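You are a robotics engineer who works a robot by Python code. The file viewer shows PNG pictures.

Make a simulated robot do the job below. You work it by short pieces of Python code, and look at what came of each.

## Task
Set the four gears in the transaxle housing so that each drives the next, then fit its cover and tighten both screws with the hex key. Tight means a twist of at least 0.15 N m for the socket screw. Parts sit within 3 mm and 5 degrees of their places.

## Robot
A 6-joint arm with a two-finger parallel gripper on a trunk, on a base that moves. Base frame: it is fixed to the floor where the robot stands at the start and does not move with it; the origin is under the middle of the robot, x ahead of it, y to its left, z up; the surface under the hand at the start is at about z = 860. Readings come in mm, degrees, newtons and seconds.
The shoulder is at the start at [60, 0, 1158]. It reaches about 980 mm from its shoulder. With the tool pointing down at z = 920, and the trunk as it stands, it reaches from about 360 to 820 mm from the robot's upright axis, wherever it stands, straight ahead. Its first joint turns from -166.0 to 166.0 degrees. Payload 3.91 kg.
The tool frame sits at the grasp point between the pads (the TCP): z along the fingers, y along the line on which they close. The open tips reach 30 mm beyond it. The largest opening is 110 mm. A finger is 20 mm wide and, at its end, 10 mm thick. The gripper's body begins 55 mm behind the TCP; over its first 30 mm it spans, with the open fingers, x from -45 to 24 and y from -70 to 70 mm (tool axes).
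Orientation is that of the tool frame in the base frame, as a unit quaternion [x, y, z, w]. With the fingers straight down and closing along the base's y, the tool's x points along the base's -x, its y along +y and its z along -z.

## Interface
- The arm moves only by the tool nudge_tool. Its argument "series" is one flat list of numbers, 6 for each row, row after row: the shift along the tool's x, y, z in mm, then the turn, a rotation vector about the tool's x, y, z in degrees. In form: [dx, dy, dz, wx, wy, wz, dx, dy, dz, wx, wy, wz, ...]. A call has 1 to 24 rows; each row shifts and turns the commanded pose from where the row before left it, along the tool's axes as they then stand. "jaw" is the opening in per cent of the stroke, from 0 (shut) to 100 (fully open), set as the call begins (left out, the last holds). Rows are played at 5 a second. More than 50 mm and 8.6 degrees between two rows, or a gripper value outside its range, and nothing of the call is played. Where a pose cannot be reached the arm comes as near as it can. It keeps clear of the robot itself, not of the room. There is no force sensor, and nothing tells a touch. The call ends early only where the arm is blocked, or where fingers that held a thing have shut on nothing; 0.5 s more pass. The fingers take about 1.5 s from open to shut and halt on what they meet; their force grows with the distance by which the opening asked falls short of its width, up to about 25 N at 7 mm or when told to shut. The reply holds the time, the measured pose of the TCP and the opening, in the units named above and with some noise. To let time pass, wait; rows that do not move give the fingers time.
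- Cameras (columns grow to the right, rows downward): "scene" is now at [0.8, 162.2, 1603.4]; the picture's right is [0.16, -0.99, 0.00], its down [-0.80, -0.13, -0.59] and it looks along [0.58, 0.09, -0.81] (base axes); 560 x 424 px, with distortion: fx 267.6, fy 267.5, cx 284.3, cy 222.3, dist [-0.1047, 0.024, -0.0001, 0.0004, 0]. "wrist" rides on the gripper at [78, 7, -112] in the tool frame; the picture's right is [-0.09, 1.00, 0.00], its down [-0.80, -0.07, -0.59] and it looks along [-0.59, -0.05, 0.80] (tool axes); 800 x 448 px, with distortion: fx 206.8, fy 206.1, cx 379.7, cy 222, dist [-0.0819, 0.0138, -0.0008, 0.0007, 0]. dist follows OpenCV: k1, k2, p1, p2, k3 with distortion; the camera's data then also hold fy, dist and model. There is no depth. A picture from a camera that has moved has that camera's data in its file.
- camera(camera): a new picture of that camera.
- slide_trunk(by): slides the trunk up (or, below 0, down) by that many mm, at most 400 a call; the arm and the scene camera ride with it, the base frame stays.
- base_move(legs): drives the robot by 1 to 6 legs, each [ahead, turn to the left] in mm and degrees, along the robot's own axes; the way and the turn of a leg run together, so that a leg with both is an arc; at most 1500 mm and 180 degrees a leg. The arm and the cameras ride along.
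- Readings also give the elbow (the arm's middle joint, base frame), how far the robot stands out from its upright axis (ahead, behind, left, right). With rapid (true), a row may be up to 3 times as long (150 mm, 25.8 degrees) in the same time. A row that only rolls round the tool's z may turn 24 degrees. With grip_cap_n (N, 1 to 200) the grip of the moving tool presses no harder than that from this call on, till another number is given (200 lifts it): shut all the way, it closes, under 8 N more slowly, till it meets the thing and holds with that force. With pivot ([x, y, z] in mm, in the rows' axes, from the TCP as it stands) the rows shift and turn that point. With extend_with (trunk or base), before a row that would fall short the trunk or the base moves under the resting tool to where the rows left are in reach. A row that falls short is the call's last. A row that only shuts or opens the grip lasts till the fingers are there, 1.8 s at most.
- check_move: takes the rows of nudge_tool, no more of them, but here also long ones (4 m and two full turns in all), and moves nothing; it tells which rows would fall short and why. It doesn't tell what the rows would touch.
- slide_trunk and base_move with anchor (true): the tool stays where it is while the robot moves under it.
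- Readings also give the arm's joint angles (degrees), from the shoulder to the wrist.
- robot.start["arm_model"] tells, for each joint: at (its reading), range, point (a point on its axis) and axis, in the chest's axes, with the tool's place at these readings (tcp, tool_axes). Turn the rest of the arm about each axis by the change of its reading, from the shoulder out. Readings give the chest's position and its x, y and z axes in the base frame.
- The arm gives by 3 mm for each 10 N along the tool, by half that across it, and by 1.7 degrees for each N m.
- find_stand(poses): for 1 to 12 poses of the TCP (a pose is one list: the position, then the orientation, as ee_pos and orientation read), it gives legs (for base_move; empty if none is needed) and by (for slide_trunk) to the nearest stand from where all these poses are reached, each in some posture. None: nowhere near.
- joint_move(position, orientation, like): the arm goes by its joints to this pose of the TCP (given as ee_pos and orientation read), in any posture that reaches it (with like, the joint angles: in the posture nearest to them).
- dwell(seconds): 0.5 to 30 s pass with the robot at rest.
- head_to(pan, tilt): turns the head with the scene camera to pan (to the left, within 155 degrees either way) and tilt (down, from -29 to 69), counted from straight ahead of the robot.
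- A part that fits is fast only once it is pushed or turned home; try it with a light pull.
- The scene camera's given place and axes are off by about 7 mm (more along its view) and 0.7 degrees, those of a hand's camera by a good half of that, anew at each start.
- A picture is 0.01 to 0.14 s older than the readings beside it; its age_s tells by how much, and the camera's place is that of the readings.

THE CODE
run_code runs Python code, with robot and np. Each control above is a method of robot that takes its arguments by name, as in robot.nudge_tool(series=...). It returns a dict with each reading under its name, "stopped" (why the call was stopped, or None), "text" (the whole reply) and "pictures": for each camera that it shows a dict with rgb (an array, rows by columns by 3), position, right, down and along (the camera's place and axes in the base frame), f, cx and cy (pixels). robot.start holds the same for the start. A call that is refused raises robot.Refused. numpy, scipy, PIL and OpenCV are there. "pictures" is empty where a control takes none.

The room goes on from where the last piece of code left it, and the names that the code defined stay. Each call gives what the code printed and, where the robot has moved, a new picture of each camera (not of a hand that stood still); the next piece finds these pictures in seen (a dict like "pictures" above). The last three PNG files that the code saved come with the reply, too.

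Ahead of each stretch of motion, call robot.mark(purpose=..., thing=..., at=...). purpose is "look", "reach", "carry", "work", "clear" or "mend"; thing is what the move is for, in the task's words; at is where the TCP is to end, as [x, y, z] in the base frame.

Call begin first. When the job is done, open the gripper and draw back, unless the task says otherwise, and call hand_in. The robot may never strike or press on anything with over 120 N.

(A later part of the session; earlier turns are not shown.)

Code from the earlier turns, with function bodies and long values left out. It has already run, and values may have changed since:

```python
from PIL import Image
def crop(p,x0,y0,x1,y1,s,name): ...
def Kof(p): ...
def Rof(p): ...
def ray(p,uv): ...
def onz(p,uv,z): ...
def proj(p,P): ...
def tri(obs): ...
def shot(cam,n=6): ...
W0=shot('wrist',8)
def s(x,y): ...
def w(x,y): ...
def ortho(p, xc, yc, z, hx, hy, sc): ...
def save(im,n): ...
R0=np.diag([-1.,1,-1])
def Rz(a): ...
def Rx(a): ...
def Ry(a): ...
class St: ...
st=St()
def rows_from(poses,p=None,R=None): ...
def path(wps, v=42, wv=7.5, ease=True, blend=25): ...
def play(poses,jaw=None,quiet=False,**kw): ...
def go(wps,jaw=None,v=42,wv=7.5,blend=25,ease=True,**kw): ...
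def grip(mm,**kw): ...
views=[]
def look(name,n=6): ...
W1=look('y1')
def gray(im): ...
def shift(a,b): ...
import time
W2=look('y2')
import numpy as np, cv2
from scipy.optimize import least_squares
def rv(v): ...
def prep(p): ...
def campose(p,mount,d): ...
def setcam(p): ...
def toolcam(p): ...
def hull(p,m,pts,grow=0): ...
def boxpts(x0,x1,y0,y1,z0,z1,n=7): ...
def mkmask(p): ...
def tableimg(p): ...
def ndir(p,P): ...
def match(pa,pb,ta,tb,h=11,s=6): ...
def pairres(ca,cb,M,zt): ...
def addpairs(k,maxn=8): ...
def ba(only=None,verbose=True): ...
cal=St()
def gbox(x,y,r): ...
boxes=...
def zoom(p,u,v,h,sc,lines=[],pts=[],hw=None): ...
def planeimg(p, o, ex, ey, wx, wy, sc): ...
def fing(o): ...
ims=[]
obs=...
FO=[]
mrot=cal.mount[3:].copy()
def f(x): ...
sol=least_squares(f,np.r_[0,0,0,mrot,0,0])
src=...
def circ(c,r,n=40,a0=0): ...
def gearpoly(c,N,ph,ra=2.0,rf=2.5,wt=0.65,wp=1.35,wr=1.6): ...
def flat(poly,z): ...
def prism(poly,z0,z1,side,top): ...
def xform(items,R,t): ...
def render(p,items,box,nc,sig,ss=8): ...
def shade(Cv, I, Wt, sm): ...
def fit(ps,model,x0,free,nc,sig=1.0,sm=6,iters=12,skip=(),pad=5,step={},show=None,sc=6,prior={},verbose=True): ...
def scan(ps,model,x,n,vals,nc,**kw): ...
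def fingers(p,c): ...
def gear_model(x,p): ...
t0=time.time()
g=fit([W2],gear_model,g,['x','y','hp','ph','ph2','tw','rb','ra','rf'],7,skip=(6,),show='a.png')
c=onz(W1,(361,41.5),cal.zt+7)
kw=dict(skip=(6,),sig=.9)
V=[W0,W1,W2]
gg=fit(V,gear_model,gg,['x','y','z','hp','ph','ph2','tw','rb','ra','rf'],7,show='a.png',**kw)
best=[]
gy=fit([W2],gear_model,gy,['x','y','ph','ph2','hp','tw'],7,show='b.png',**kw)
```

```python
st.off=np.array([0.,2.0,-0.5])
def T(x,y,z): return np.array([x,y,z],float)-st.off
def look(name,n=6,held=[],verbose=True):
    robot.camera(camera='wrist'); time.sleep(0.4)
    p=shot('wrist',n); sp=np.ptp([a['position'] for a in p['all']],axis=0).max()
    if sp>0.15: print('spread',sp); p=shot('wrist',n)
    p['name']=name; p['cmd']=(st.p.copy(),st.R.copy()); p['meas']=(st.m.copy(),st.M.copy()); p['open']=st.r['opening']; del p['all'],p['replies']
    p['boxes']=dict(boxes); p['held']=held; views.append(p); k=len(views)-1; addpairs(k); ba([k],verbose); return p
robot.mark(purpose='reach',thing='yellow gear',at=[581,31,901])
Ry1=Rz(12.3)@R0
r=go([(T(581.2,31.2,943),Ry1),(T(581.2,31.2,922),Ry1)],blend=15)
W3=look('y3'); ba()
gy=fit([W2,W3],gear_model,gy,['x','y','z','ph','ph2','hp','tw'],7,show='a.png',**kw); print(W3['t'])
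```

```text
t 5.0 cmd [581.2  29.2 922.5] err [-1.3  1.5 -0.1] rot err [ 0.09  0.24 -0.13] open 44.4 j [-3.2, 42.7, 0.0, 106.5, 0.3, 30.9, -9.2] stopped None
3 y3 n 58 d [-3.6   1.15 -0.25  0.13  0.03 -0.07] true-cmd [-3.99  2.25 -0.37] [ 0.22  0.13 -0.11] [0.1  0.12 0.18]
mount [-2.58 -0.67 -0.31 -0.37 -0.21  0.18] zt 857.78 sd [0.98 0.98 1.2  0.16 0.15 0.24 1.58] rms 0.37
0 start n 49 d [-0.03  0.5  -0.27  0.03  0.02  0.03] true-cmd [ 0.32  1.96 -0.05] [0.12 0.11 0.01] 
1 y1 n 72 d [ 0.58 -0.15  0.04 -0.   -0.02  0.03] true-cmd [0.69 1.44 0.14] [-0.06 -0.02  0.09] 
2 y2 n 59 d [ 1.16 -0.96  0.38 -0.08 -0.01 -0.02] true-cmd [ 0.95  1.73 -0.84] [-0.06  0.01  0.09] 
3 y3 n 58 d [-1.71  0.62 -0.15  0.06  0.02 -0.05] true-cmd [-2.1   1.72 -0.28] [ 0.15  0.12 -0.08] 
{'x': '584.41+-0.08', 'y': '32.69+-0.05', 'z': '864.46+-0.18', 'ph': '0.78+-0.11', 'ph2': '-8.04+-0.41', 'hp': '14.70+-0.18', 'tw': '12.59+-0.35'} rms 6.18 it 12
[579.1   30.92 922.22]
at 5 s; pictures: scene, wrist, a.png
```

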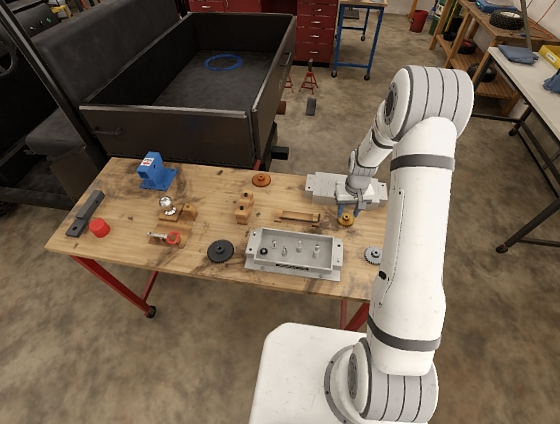

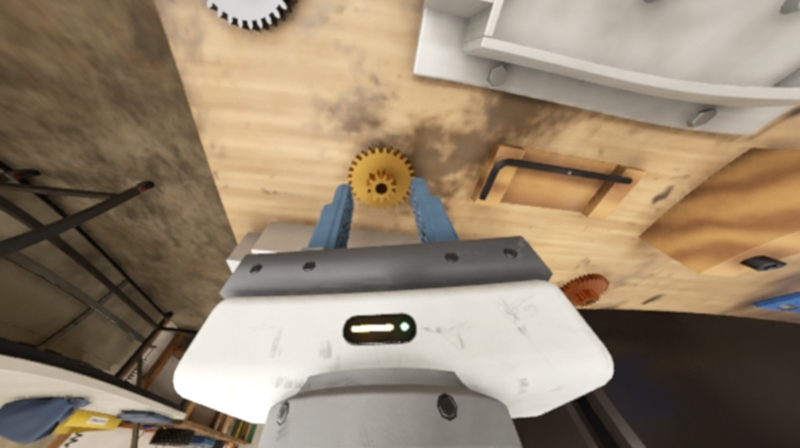

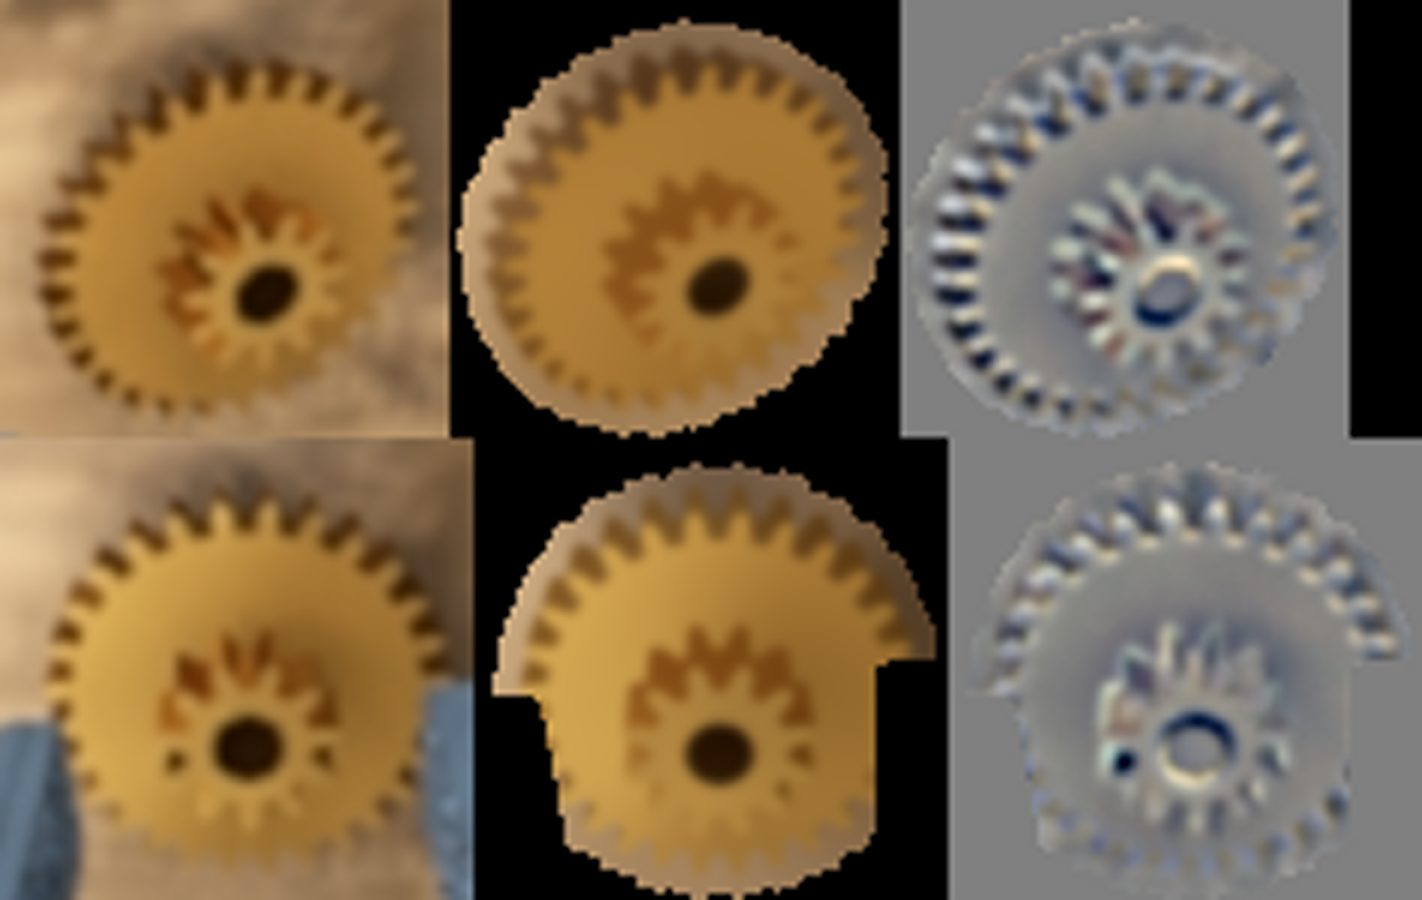

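```python
for p in views: print(p['name'],p['T0'][0]-p['cmd'][0],p['meas'][0]-p['cmd'][0])
cal.sig=np.array([2,2,2,.15,.15,.15]); ba(verbose=False); cal.pairs={}
for k in range(len(views)): addpairs(k)
ba();ba()
for (a,b),M in cal.pairs.items():
    ca=campose(views[a],cal.mount,views[a]['d']);cb=campose(views[b],cal.mount,views[b]['d'])
    r,e=pairres(ca,cb,M,cal.zt); print(a,b,len(M),np.median(e,0),np.median(np.abs(e),0))
g2=fit([W2],gear_model,dict(gy,z=868,tw=10,hp=14,x=582,y=31.5),['x','y','ph','ph2','hp'],7,**kw)
g3=fit([W3],gear_model,dict(gy,z=868,tw=10,hp=14,x=582,y=31.5),['x','y','ph','ph2','hp'],7,show='a.png',**kw)
print(W3['t'])
save(np.vstack([ortho(p,545,120,858,90,230,2.5) for p in (W1,W2,W3)]),'b.png')
```

```text
start [0.35 1.47 0.22] [0. 0. 0.]
y1 [0.11 1.59 0.11] [-1.5  2.5  0.2]
y2 [-0.21  2.69 -1.22] [ 0.2  1.8 -0.3]
y3 [-0.39  1.1  -0.12] [-1.3  1.5 -0.1]
mount [-2.23 -1.33 -0.33 -0.19 -0.07 -0.05] zt 857.62 sd [1.   1.   1.2  0.22 0.24 0.32 2.77] rms 0.28
0 start n 49 d [-0.07  0.74 -0.28  0.03  0.    0.01] true-cmd [ 0.27  2.21 -0.06] [0.13 0.09 0.  ] 
1 y1 n 78 d [ 0.3   0.39 -0.04 -0.03  0.02  0.01] true-cmd [0.4  1.98 0.07] [-0.08  0.02  0.08] 
2 y2 n 62 d [ 0.59 -0.73  0.56 -0.07  0.02  0.  ] true-cmd [ 0.38  1.96 -0.66] [-0.05  0.03  0.12] 
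3 y3 n 61 d [-0.77 -0.38 -0.23  0.1  -0.03 -0.02] true-cmd [-1.17  0.72 -0.35] [ 0.19  0.07 -0.06] 
mount [-2.23 -1.33 -0.33 -0.19 -0.07 -0.05] zt 857.62 sd [1.   1.   1.2  0.22 0.24 0.32 2.77] rms 0.28
0 start n 49 d [-0.07  0.74 -0.28  0.03  0.    0.01] true-cmd [ 0.27  2.21 -0.06] [0.13 0.09 0.  ] 
1 y1 n 78 d [ 0.3   0.39 -0.04 -0.03  0.02  0.01] true-cmd [0.4  1.98 0.07] [-0.08  0.02  0.08] 
2 y2 n 62 d [ 0.59 -0.73  0.56 -0.07  0.02  0.  ] true-cmd [ 0.38  1.96 -0.66] [-0.05  0.03  0.12] 
3 y3 n 61 d [-0.77 -0.38 -0.23  0.1  -0.03 -0.02] true-cmd [-1.17  0.72 -0.35] [ 0.19  0.07 -0.05] 
0 1 34 [-0.02 -0.02] [0.11 0.1 ]
1 2 22 [ 0.01 -0.  ] [0.07 0.11]
0 2 8 [-0.02  0.05] [0.09 0.16]
2 3 32 [-0.01 -0.05] [0.09 0.23]
1 3 22 [ 0.03 -0.01] [0.09 0.12]
0 3 7 [0.01 0.  ] [0.08 0.13]
{'x': '582.60+-0.04', 'y': '30.69+-0.04', 'ph': '1.69+-0.08', 'ph2': '-2.91+-0.41', 'hp': '13.90+-0.11'} rms 4.79 it 11
{'x': '582.55+-0.04', 'y': '30.81+-0.04', 'ph': '1.65+-0.09', 'ph2': '-7.30+-0.38', 'hp': '13.69+-0.13'} rms 4.95 it 9
[580.03  29.92 922.15]
at 5 s; pictures: a.png, b.png
```

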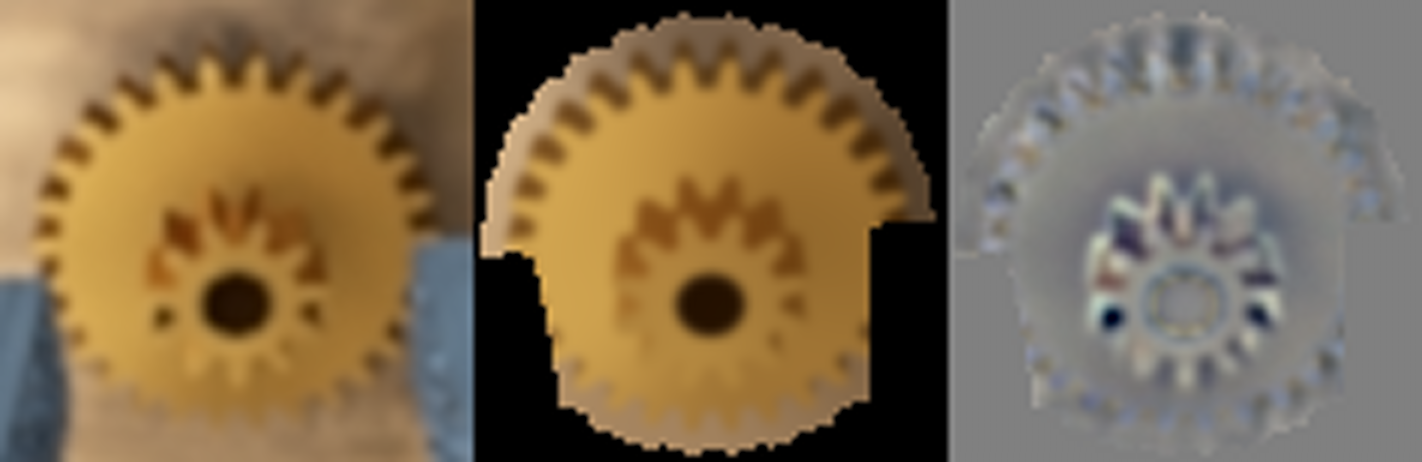

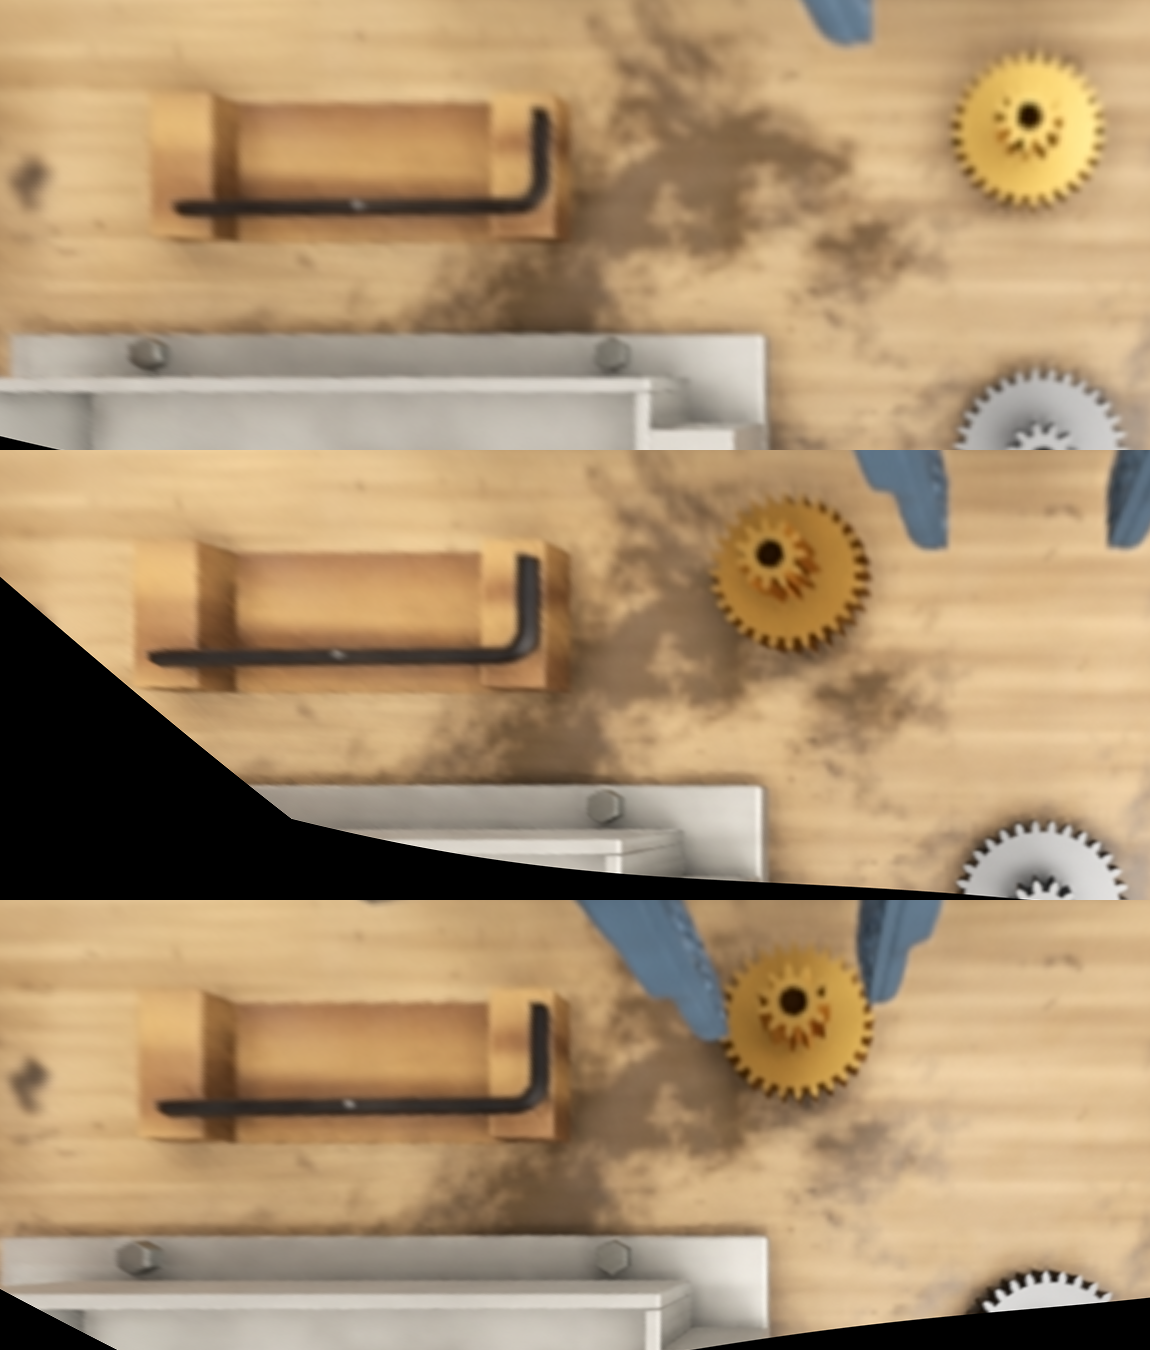

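```python
def snap(p): return {k:np.array(p[k]) for k in ('position','right','down','along')}
def addpairs(k,maxn=8):
    p=views[k]; prep(p); mkmask(p); p['tab']=tableimg(p); c=[]
    for i in range(k):
        if 'tab' in views[i]: c.append(((views[i]['tab'][1]*p['tab'][1]*np.minimum(views[i]['tab'][2],p['tab'][2])).sum(),i))
    for _,i in sorted(c,reverse=True)[:maxn]:
        views[i]['tab']=tableimg(views[i])
        M=match(views[i],p,views[i]['tab'],p['tab'])
        if len(M)>=5: cal.pairs[(i,k)]=M
        else: cal.pairs.pop((i,k),None)
cal.sig=np.array([.7,.7,.7,.08,.08,.08]); ba()
def harm(p,c,z,r0,r1,Ns,a0=0,a1=360):
    a=np.radians(np.arange(a0,a1,1.)); rr=np.linspace(r0,r1,5)
    P=np.array([[c[0]+r*np.cos(t),c[1]+r*np.sin(t),z] for r in rr for t in a]); uv=proj(p,P).astype(np.float32).reshape(5,-1,2)
    s=cv2.remap(np.asarray(p['rgb'],np.float32),uv[...,0],uv[...,1],cv2.INTER_CUBIC).mean((0,2))
    from scipy.ndimage import gaussian_filter1d as gf
    s=s-gf(s,200/np.mean(Ns),mode='nearest'); out={}
    for N in Ns:
        F=(s*np.exp(1j*N*a)).mean(); out[N]=(round(float(abs(F)),2),round(float(np.degrees(np.angle(F))/N),2))
    return out
for n in (10,11,12,13):
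    g1=scan([W2,W3],gear_model,dict(g3,n=n),'ph2',np.arange(0,360/n,3),7,**kw); print(n,end=' ')
    g1=fit([W2,W3],gear_model,g1,['x','y','z','ph','ph2','hp'],7,show='a.png' if n==11 else None,**kw)
    if n==11: gy=g1
print(harm(W3,(gy['x'],gy['y']),gy['z']+gy['hp'],9.5,11.5,range(9,15)))
print(harm(W3,(gy['x'],gy['y']),gy['z'],26.5,28.5,range(26,31)))
print(harm(W1,(gg['x'],gg['y']),882,10.5,12.5,range(9,15)))
print(W3['t'],st.p)
```

```text
mount [-2.25 -1.11 -0.32 -0.37 -0.07 -0.05] zt 857.57 sd [0.98 0.98 1.2  0.16 0.15 0.24 1.58] rms 0.31
0 start n 49 d [-0.16  0.3  -0.12  0.02  0.02  0.02] true-cmd [0.18 1.77 0.1 ] [0.12 0.11 0.  ] 
1 y1 n 78 d [ 0.21  0.24 -0.11 -0.01 -0.    0.01] true-cmd [ 0.32  1.84 -0.  ] [-0.06 -0.    0.08] 
2 y2 n 62 d [ 0.57 -0.5   0.3  -0.07  0.01 -0.  ] true-cmd [ 0.36  2.19 -0.92] [-0.06  0.02  0.11] 
3 y3 n 61 d [-0.62 -0.04 -0.07  0.07 -0.01 -0.02] true-cmd [-1.01  1.06 -0.2 ] [ 0.16  0.09 -0.06] 
10 {'x': '582.69+-0.04', 'y': '31.81+-0.03', 'z': '867.71+-0.11', 'ph': '1.58+-0.06', 'ph2': '24.11+-0.36', 'hp': '13.41+-0.09'} rms 4.96 it 12
11 {'x': '582.75+-0.04', 'y': '31.85+-0.03', 'z': '867.62+-0.09', 'ph': '1.59+-0.05', 'ph2': '8.84+-0.21', 'hp': '13.67+-0.08'} rms 4.41 it 4
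12 {'x': '582.81+-0.04', 'y': '31.88+-0.03', 'z': '867.56+-0.10', 'ph': '1.60+-0.06', 'ph2': '24.80+-0.29', 'hp': '13.86+-0.09'} rms 4.91 it 12
13 {'x': '582.75+-0.05', 'y': '31.87+-0.03', 'z': '867.67+-0.11', 'ph': '1.61+-0.06', 'ph2': '14.38+-0.35', 'hp': '13.68+-0.10'} rms 5.10 it 12
{9: (1.63, -10.45), 10: (2.95, -8.41), 11: (9.43, 8.78), 12: (0.71, -5.96), 13: (0.91, -5.1), 14: (0.39, 8.46)}
{26: (1.33, -3.06), 27: (7.13, -5.67), 28: (11.01, 1.59), 29: (4.03, -3.78), 30: (0.98, -5.85)}
{9: (1.39, -13.32), 10: (3.83, -9.98), 11: (1.9, 8.45), 12: (11.29, 11.14), 13: (7.92, 13.1), 14: (1.95, -9.15)}
[580.19  30.26 922.3 ] [581.2  29.2 922.5]
at 5 s; pictures: a.png
```

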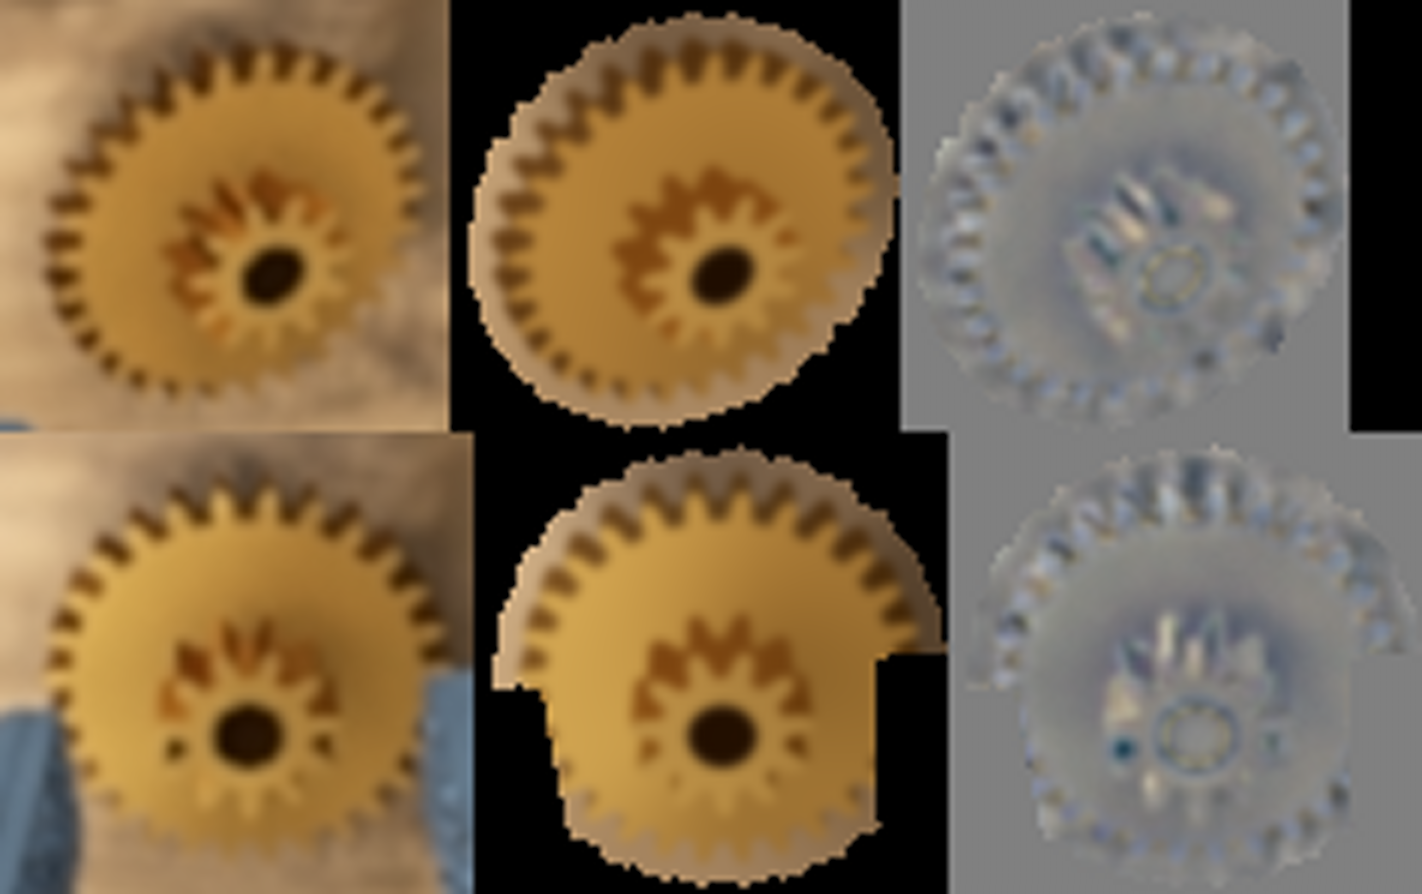

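```python
st.off=np.array([-.7,1.2,-0.3]); Ry1=Rz(17)@R0
robot.mark(purpose='reach',thing='yellow gear',at=[583,32,900])
r=go([(T(582.7,31.8,900.3),Ry1)],v=14)
r=grip(0)
HG=[(-38,38,-38,38,15,45)]
W4=look('y4',held=HG)
g4=fit([W4],gear_model,gy,['x','y','z','ph','ph2'],7,show='a.png',**kw); print(W4['R'].T@(np.array([g4['x'],g4['y'],g4['z']])-W4['t']))
```

```text
t 5.8 cmd [583.4  30.6 900.6] err [-2.  -0.1  0.1] rot err [ 0.19  0.26 -0.32] open 44.4 j [-3.4, 45.4, 0.0, 105.8, 0.3, 28.9, -13.7] stopped None
t 6.5 cmd [583.4  30.6 900.6] err [-1.6 -0.1 -0.2] rot err [ 0.19  0.26 -0.2 ] open 24.6 j [-3.4, 45.5, 0.0, 105.8, 0.3, 28.9, -13.7] stopped None
4 y4 n 86 d [-0.59  0.23  0.1  -0.    0.01 -0.02] true-cmd [-1.3   0.93 -0.73] [ 0.16  0.14 -0.04] [0.08 0.08 0.12]
{'x': '582.57+-0.10', 'y': '32.52+-0.04', 'z': '867.82+-0.21', 'ph': '1.91+-0.09', 'ph2': '9.33+-0.49'} rms 5.10 it 6
[-0.79  0.7  32.05]
at 7 s; pictures: scene, wrist, a.png
```

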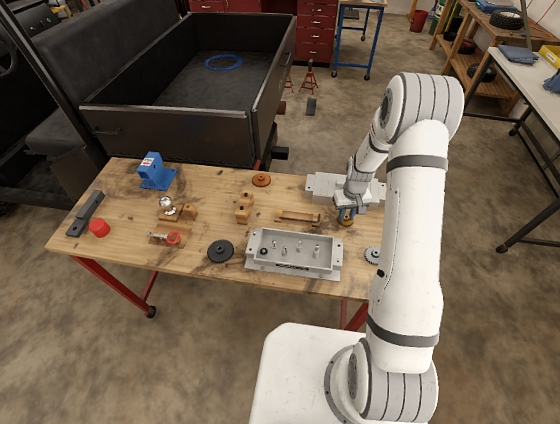

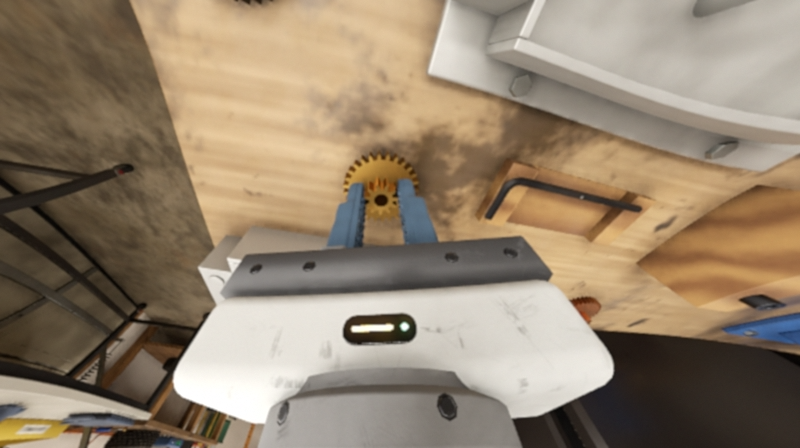

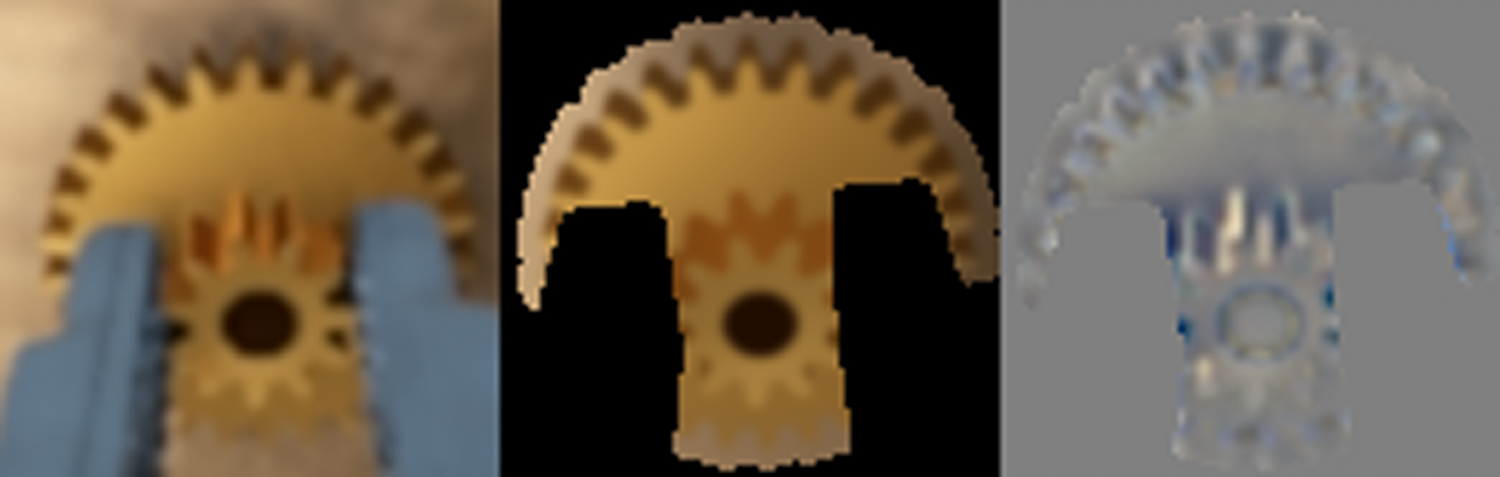

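```python
robot.mark(purpose='carry',thing='yellow gear',at=[437,265,905])
boxes.pop('yellow')
r=go([(T(582.7,31.8,965),Ry1),(T(475,240,1005),Rz(8)@R0),(T(462,255,995),Rz(5)@R0)])
W5=look('h1',held=HG); ba()
save(cv2.resize(W5['rgb'][0:230,100:620],None,fx=3,fy=3,interpolation=cv2.INTER_CUBIC),'a.png')
save(ortho(W5,425,200,870,80,165,4.5),'b.png')
```

```text
t 8.8 cmd [462.7 253.8 995.3] err [-1.9  0.8  0.9] rot err [-0.11 -0.   -0.07] open 24.6 j [-32.5, 30.2, 0.0, 115.2, -0.1, 34.6, 27.7] stopped None
5 h1 n 75 d [ 0.21  0.93  0.82  0.08  0.02 -0.09] true-cmd [-1.08  2.22  1.52] [-0.05  0.03 -0.07] [0.25 0.3  0.23]
mount [-2.25 -0.82 -0.32 -0.32 -0.07 -0.11] zt 857.78 sd [0.94 0.94 1.2  0.09 0.09 0.13 1.35] rms 0.3
0 start n 82 d [ 0.09  0.33 -0.35 -0.03 -0.    0.06] true-cmd [ 0.44  1.8  -0.13] [0.07 0.09 0.05] 
1 y1 n 94 d [ 0.32  0.21 -0.18 -0.02 -0.    0.02] true-cmd [ 0.43  1.8  -0.08] [-0.07 -0.    0.09] 
2 y2 n 98 d [ 0.67 -0.6   0.36 -0.08 -0.    0.01] true-cmd [ 0.46  2.09 -0.86] [-0.06  0.01  0.12] 
3 y3 n 120 d [-0.56 -0.27 -0.13  0.08 -0.01 -0.02] true-cmd [-0.95  0.83 -0.25] [ 0.17  0.09 -0.05] 
4 y4 n 103 d [-0.51 -0.    0.08  0.    0.01 -0.02] true-cmd [-1.23  0.7  -0.75] [ 0.16  0.14 -0.03] 
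5 h1 n 75 d [-0.01  0.33  0.22  0.05  0.03 -0.05] true-cmd [-1.3   1.63  0.92] [-0.08  0.03 -0.03]
at 9 s; pictures: scene, wrist, a.png, b.png
```

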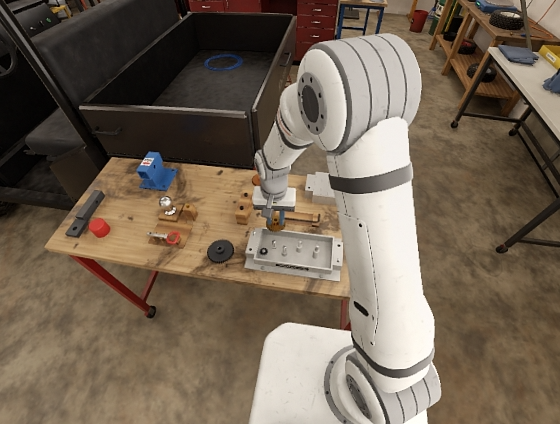

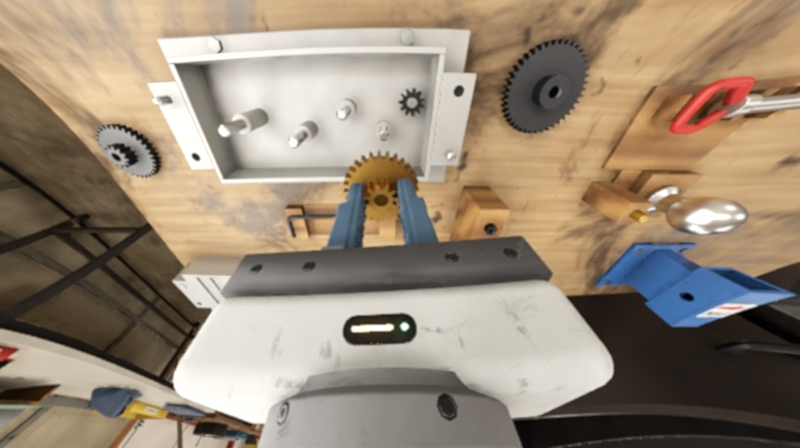

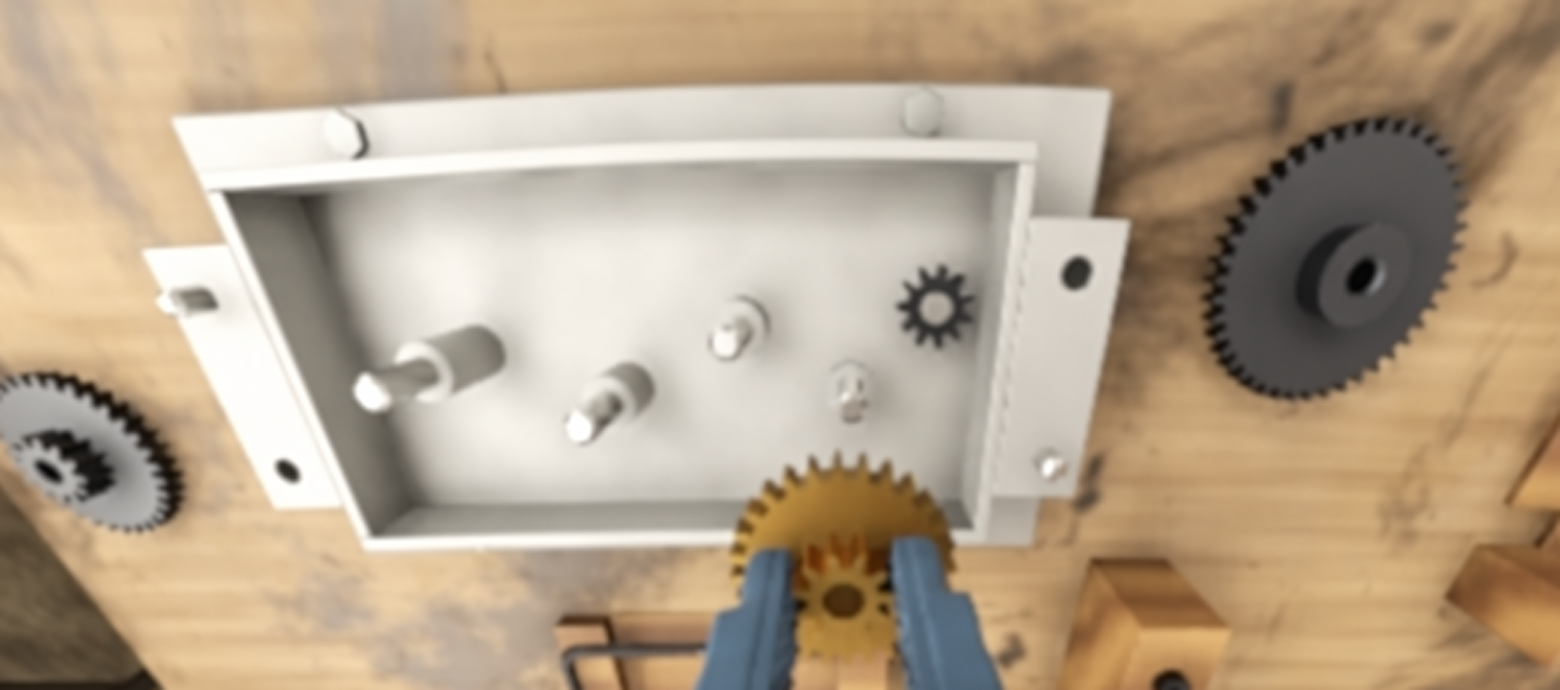

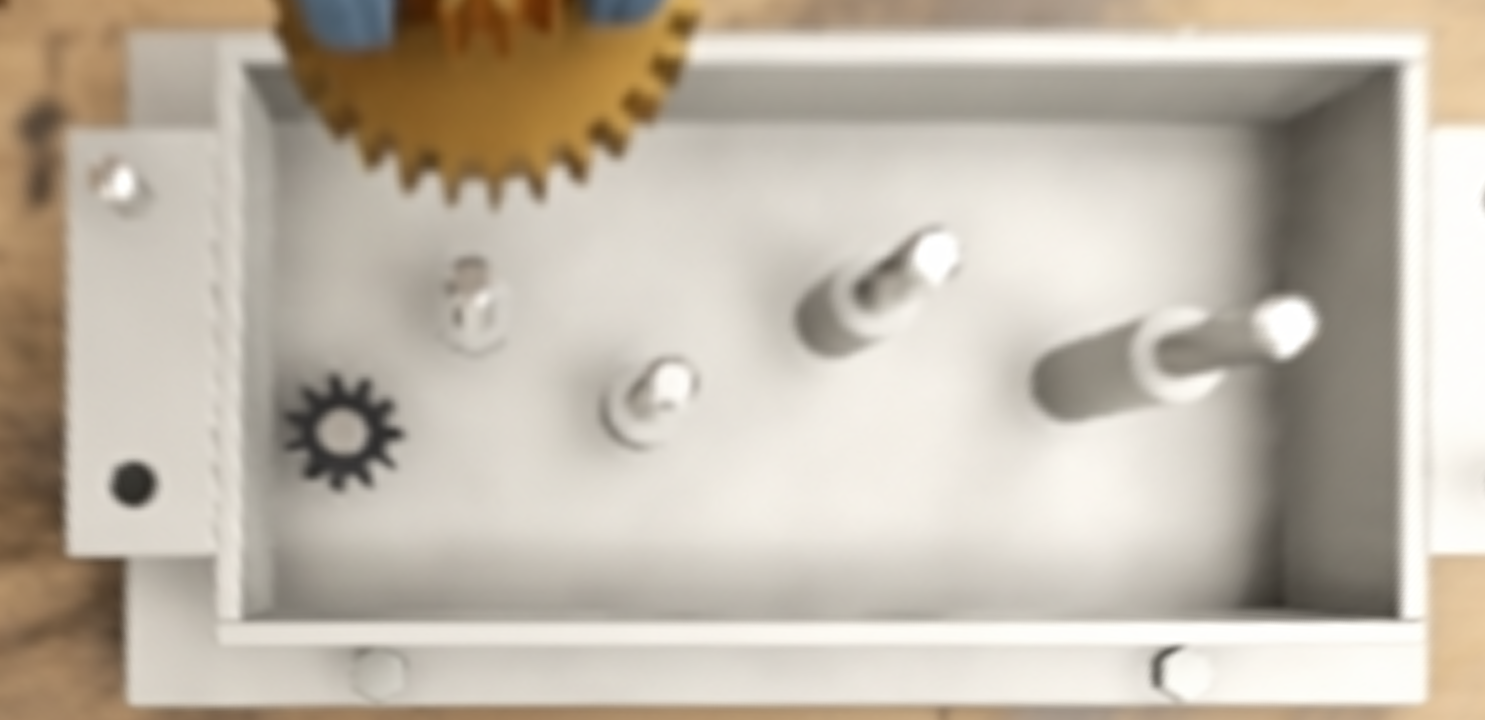

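```python
def w5(x,y): return (100+(x+.5)/3-.5,(y+.5)/3-.5)
def w0(x,y): return (410+(x+.5)/5-.5,60+(y+.5)/5-.5)
pp={'pinion':((936,306),(765,284)),'p1':((851,408),(694,376)),'p2':((727,342),(632,325)),'p3':((581,425),(513,400)),'p4':((372,392),(385,376)),'holeL':((1077,273),(922,250)),'holeR':((288,470),(146,454)),
'NL':((1036,143),(921,145)),'NR':((200,176),(211,184)),'FR':((365,549),(185,531)),'dowL':((1051,468),(870,422)),'dowR':((167,302),(160,294)),'baseNL':((1111,90),(940,80)),'baseNR':((172,120),(105,126)),'black':((1361,275),(1160,220))}
P3={}
for k,(a,b) in pp.items():
    P3[k],e=tri([(W5,w5(*a)),(W0,w0(*b))]); print(k,P3[k],round(e[0],2))
def pinion_model(x,p): return prism(gearpoly((x['x'],x['y']),x['n'],x['ph'],1.8,2.4),x['z']-10,x['z'],1,1)+[('face',flat(circ((x['x'],x['y']),x['r']),x['z']+x['h']),None,2)]
c=P3['pinion']; h=harm(W5,c,c[2],10,12,range(9,14)); print(h)
pn=fit([W5,W0],pinion_model,dict(x=c[0],y=c[1],z=c[2],n=11,ph=h[11][1],r=5,h=0),['x','y','z','ph','r','h'],3,sig=.9,show='a.png')
def hole_model(x,p): return [('face',flat(circ((x['x'],x['y']),x['r']),x['z']),None,1)]
hL=fit([W5,W0],hole_model,dict(zip('xyz',P3['holeL']),r=4),['x','y','z','r'],2,sig=.9)
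hR=fit([W5,W0,W1],hole_model,dict(zip('xyz',P3['holeR']),r=4),['x','y','z','r'],2,sig=.9)
save(np.vstack([np.hstack([zoom(p,*proj(p,P3[k]-[0,0,18])[0],h_,190/h_) for k in ('p1','p2','p3','p4')]) for p,h_ in ((W5,19),(W0,19))]),'b.png')
def tc(p):
    q=toolcam(p); F=R0; q['position']=F@q['position']
    for k in ('right','down','along'): q[k]=F@q[k]
    q['t']=np.zeros(3); q['R']=R0; return q
gh=fit([tc(W5)],gear_model,dict(gy,x=.8,y=.7,z=-32,ph=g4['ph']-17,ph2=g4['ph2']-17),['x','y','z','ph','ph2'],7,show='c.png',**kw)
```

```text
pinion [407.98 287.45 879.12] 0.52
p1 [436.61 259.64 894.05] 0.17
p2 [414.78 222.01 904.23] 0.1
p3 [434.88 177.36 917.28] 0.13
p4 [420.53 123.97 930.06] 0.13
holeL [395.91 326.31 897.41] 0.05
holeR [451.84  56.08 897.6 ] 0.01
NL [364.07 309.21 897.62] 0.66
NR [365.33  71.71 896.35] 0.34
FR [482.93  73.02 898.38] 0.52
dowL [452.54 325.82 907.06] 0.11
dowR [395.53  54.07 909.06] 0.39
baseNL [347.05 339.04 862.98] 0.09
baseNR [348.27  43.65 864.55] 0.3
black [393.   425.31 884.35] 0.06
{9: (3.51, -3.97), 10: (1.18, -1.18), 11: (17.14, -8.06), 12: (5.04, 12.31), 13: (3.48, 0.83)}
{'x': '408.10+-0.06', 'y': '287.52+-0.08', 'z': '880.65+-0.26', 'ph': '6.15+-0.36', 'r': '5.03+-0.08', 'h': '-1.19+-0.32'} rms 6.14 it 12
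{'x': '395.98+-0.03', 'y': '325.94+-0.07', 'z': '897.71+-0.17', 'r': '4.40+-0.02'} rms 2.99 it 8
{'x': '452.07+-0.03', 'y': '55.74+-0.03', 'z': '897.61+-0.04', 'r': '4.30+-0.02'} rms 3.96 it 2
{'x': '1.63+-0.10', 'y': '0.87+-0.04', 'z': '-33.42+-0.22', 'ph': '-15.04+-0.11', 'ph2': '-7.66+-0.45'} rms 5.68 it 6
at 9 s; pictures: a.png, b.png, c.png
```

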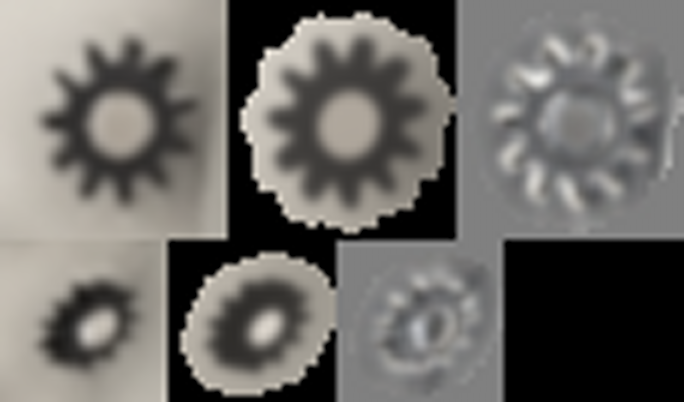

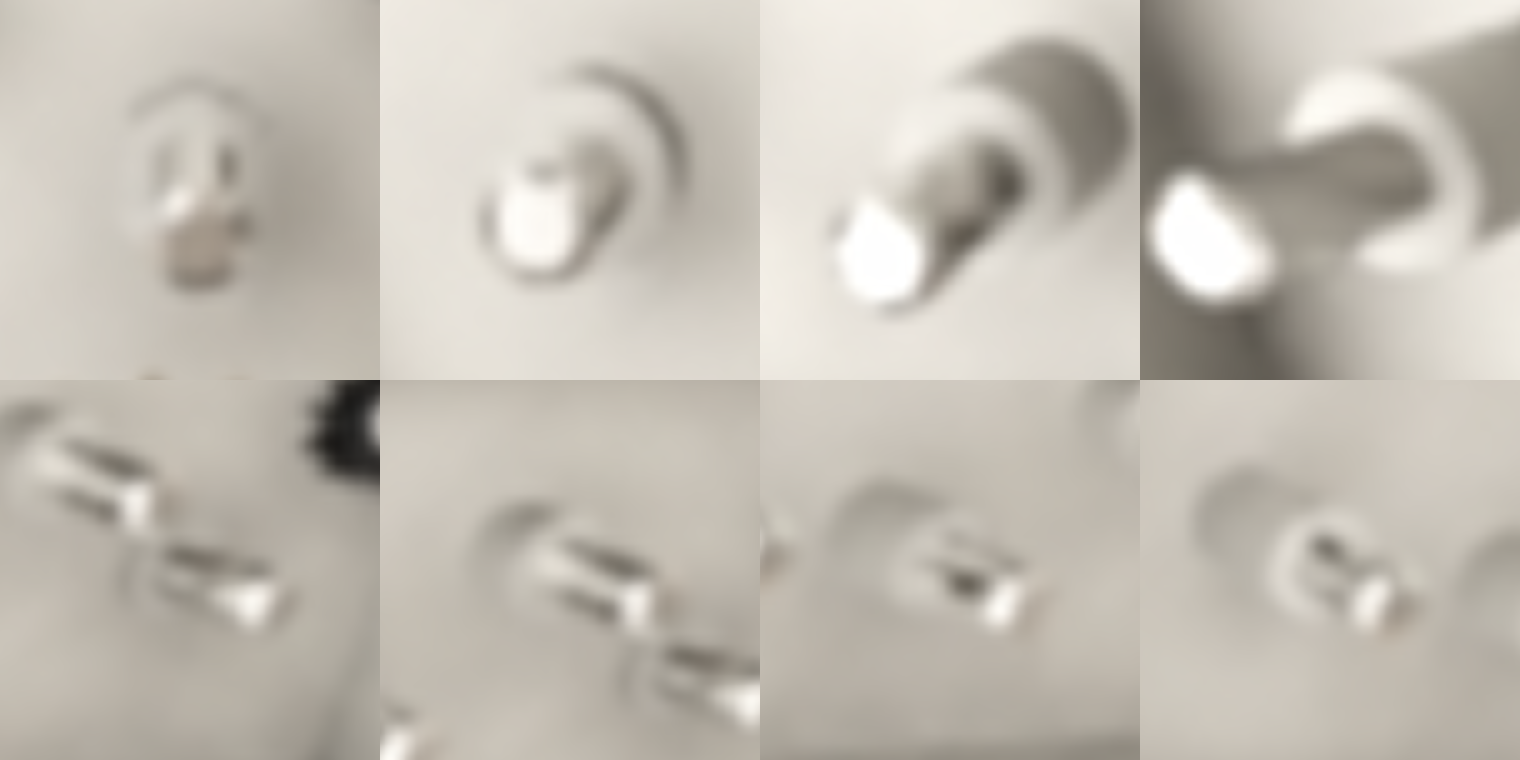

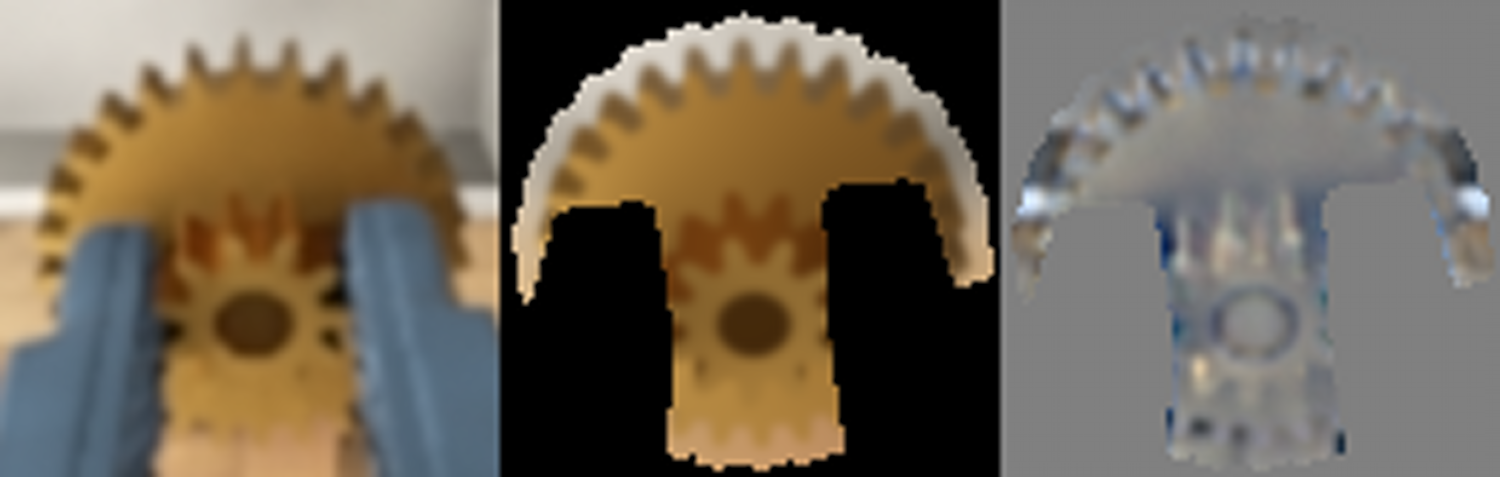

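```python
def pinion_model(x,p): return prism(gearpoly((x['x'],x['y']),x['n'],x['ph'],x['ra'],x['rf'],x['wt'],x['wp'],x['wr']),x['z']-10,x['z'],1,1)+[('face',flat(circ((x['x'],x['y']),x['r']),x['z']+x['h']),None,2)]
stp=dict(wt=.15,wp=.15,wr=.15)
pn=fit([W5,W0],pinion_model,dict(pn,ph=8.3,ra=1.8,rf=2.4,wt=.5,wp=1.1,wr=1.3,h=0,z=879.5),['x','y','z','ph','r','ra','rf','wt','wp','wr'],3,sig=.9,show='a.png',step=stp,iters=20)
def pin_model(x,p):
    c=(x['x'],x['y']); it=prism(circ(c,x['rb']),x['zf'],x['zs'],1,2)
    it+=[('side',flat(circ(c,x['r']),x['zs']),flat(circ(c,x['r']),x['zs']+x['h']-x['hc']),3),('side',flat(circ(c,x['r']),x['zs']+x['h']-x['hc']),flat(circ(c,x['rt']),x['zs']+x['h']),4),('face',flat(circ(c,x['rt']),x['zs']+x['h']),None,5)]
    return it
pins={}
for i,k in enumerate(['p1','p2','p3','p4']):
    c=P3[k]; x=dict(x=c[0],y=c[1],zf=866,zs=869.5+12*i,rb=8,r=4.1,h=25,hc=2,rt=3.3)
    pins[k]=fit([W5,W0],pin_model,x,['x','y','zs','h','rb','r','zf','rt'],6,sig=.9,sm=4,show=f'pin{i}.png',prior=dict(zs=1,h=1,rb=.3,r=.3,zf=1,rt=.5),iters=20)
ims=[cv2.resize(np.array(Image.open(f'pin{i}.png')),(750,450)) for i in range(4)]
save(np.vstack([np.hstack(ims[:2]),np.hstack(ims[2:])]),'b.png')
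C=np.array([[pn['x'],pn['y']]]+[[pins[k]['x'],pins[k]['y']] for k in pins]); print(np.linalg.norm(np.diff(C,axis=0),axis=1))
def gear_model(x,p):
    c=(0,0); tp=(x['ra'],x['rf'],x.get('wt',.5),x.get('wp',1.15),x.get('wr',1.5)); it=prism(gearpoly(c,x['N'],x['ph'],*tp),-x['tw'],0,1,2)
    it+=prism(gearpoly(c,x['n'],x['ph2'],*tp) if x['n'] else circ(c,x['rh']),0,x['hp'],3,4)+[('face',flat(circ(c,x['rb']),x['hp']),None,5)]
    return xform(it,rv([x.get('ax',0),x.get('ay',0),0]),np.array([x['x'],x['y'],x['z']]))+fingers(p,6)
gy=fit([W2,W3],gear_model,dict(gy,wt=.5,wp=1.15,wr=1.5),['x','y','z','ph','ph2','hp','tw','ra','rf','wt','wp','wr','rb'],7,step=stp,**kw)
gh=fit([tc(W4),tc(W5)],gear_model,dict(gy,x=.8,y=.7,z=gy['z']-W4['t'][2],ph=-15,ph2=-7.6),['x','y','ph','ph2'],7,show='c.png',**kw); print(gh['z'])
```

```text
{'x': '408.09+-0.04', 'y': '287.64+-0.05', 'z': '879.89+-0.15', 'ph': '8.29+-0.21', 'r': '5.12+-0.06', 'ra': '1.33+-0.10', 'rf': '2.45+-0.16', 'wt': '0.61+-0.17', 'wp': '0.96+-0.09', 'wr': '1.16+-0.18'} rms 5.32 it 20
{'x': '438.38+-0.26', 'y': '260.10+-0.25', 'zs': '868.94+-0.65', 'h': '24.58+-0.75', 'rb': '8.08+-0.24', 'r': '4.17+-0.20', 'zf': '865.92+-0.74', 'rt': '3.08+-0.43'} rms 5.40 it 20
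{'x': '414.13+-0.11', 'y': '222.35+-0.11', 'zs': '882.54+-0.53', 'h': '27.55+-0.59', 'rb': '8.84+-0.13', 'r': '4.90+-0.13', 'zf': '865.49+-0.75', 'rt': '3.67+-0.16'} rms 4.89 it 20
{'x': '434.59+-0.10', 'y': '178.81+-0.14', 'zs': '893.04+-0.38', 'h': '27.37+-0.43', 'rb': '8.52+-0.10', 'r': '4.49+-0.09', 'zf': '865.93+-0.56', 'rt': '3.67+-0.14'} rms 5.21 it 20
{'x': '420.36+-0.05', 'y': '124.97+-0.14', 'zs': '904.25+-0.24', 'h': '29.24+-0.24', 'rb': '8.66+-0.05', 'r': '4.65+-0.05', 'zf': '865.12+-0.33', 'rt': '3.94+-0.13'} rms 4.51 it 20
[40.94 44.87 48.11 55.7 ]
{'x': '582.70+-0.04', 'y': '31.89+-0.03', 'z': '867.74+-0.09', 'ph': '1.70+-0.05', 'ph2': '8.92+-0.21', 'hp': '13.64+-0.08', 'tw': '9.52+-0.18', 'ra': '1.63+-0.05', 'rf': '2.30+-0.06', 'wt': '0.60+-0.08', 'wp': '1.49+-0.05', 'wr': '1.51+-0.08', 'rb': '4.85+-0.03'} rms 4.36 it 12
{'x': '0.91+-0.03', 'y': '0.92+-0.03', 'ph': '-15.03+-0.07', 'ph2': '-7.53+-0.34'} rms 5.42 it 2
-32.1092782517112
at 9 s; pictures: pin3.png, b.png, c.png
```

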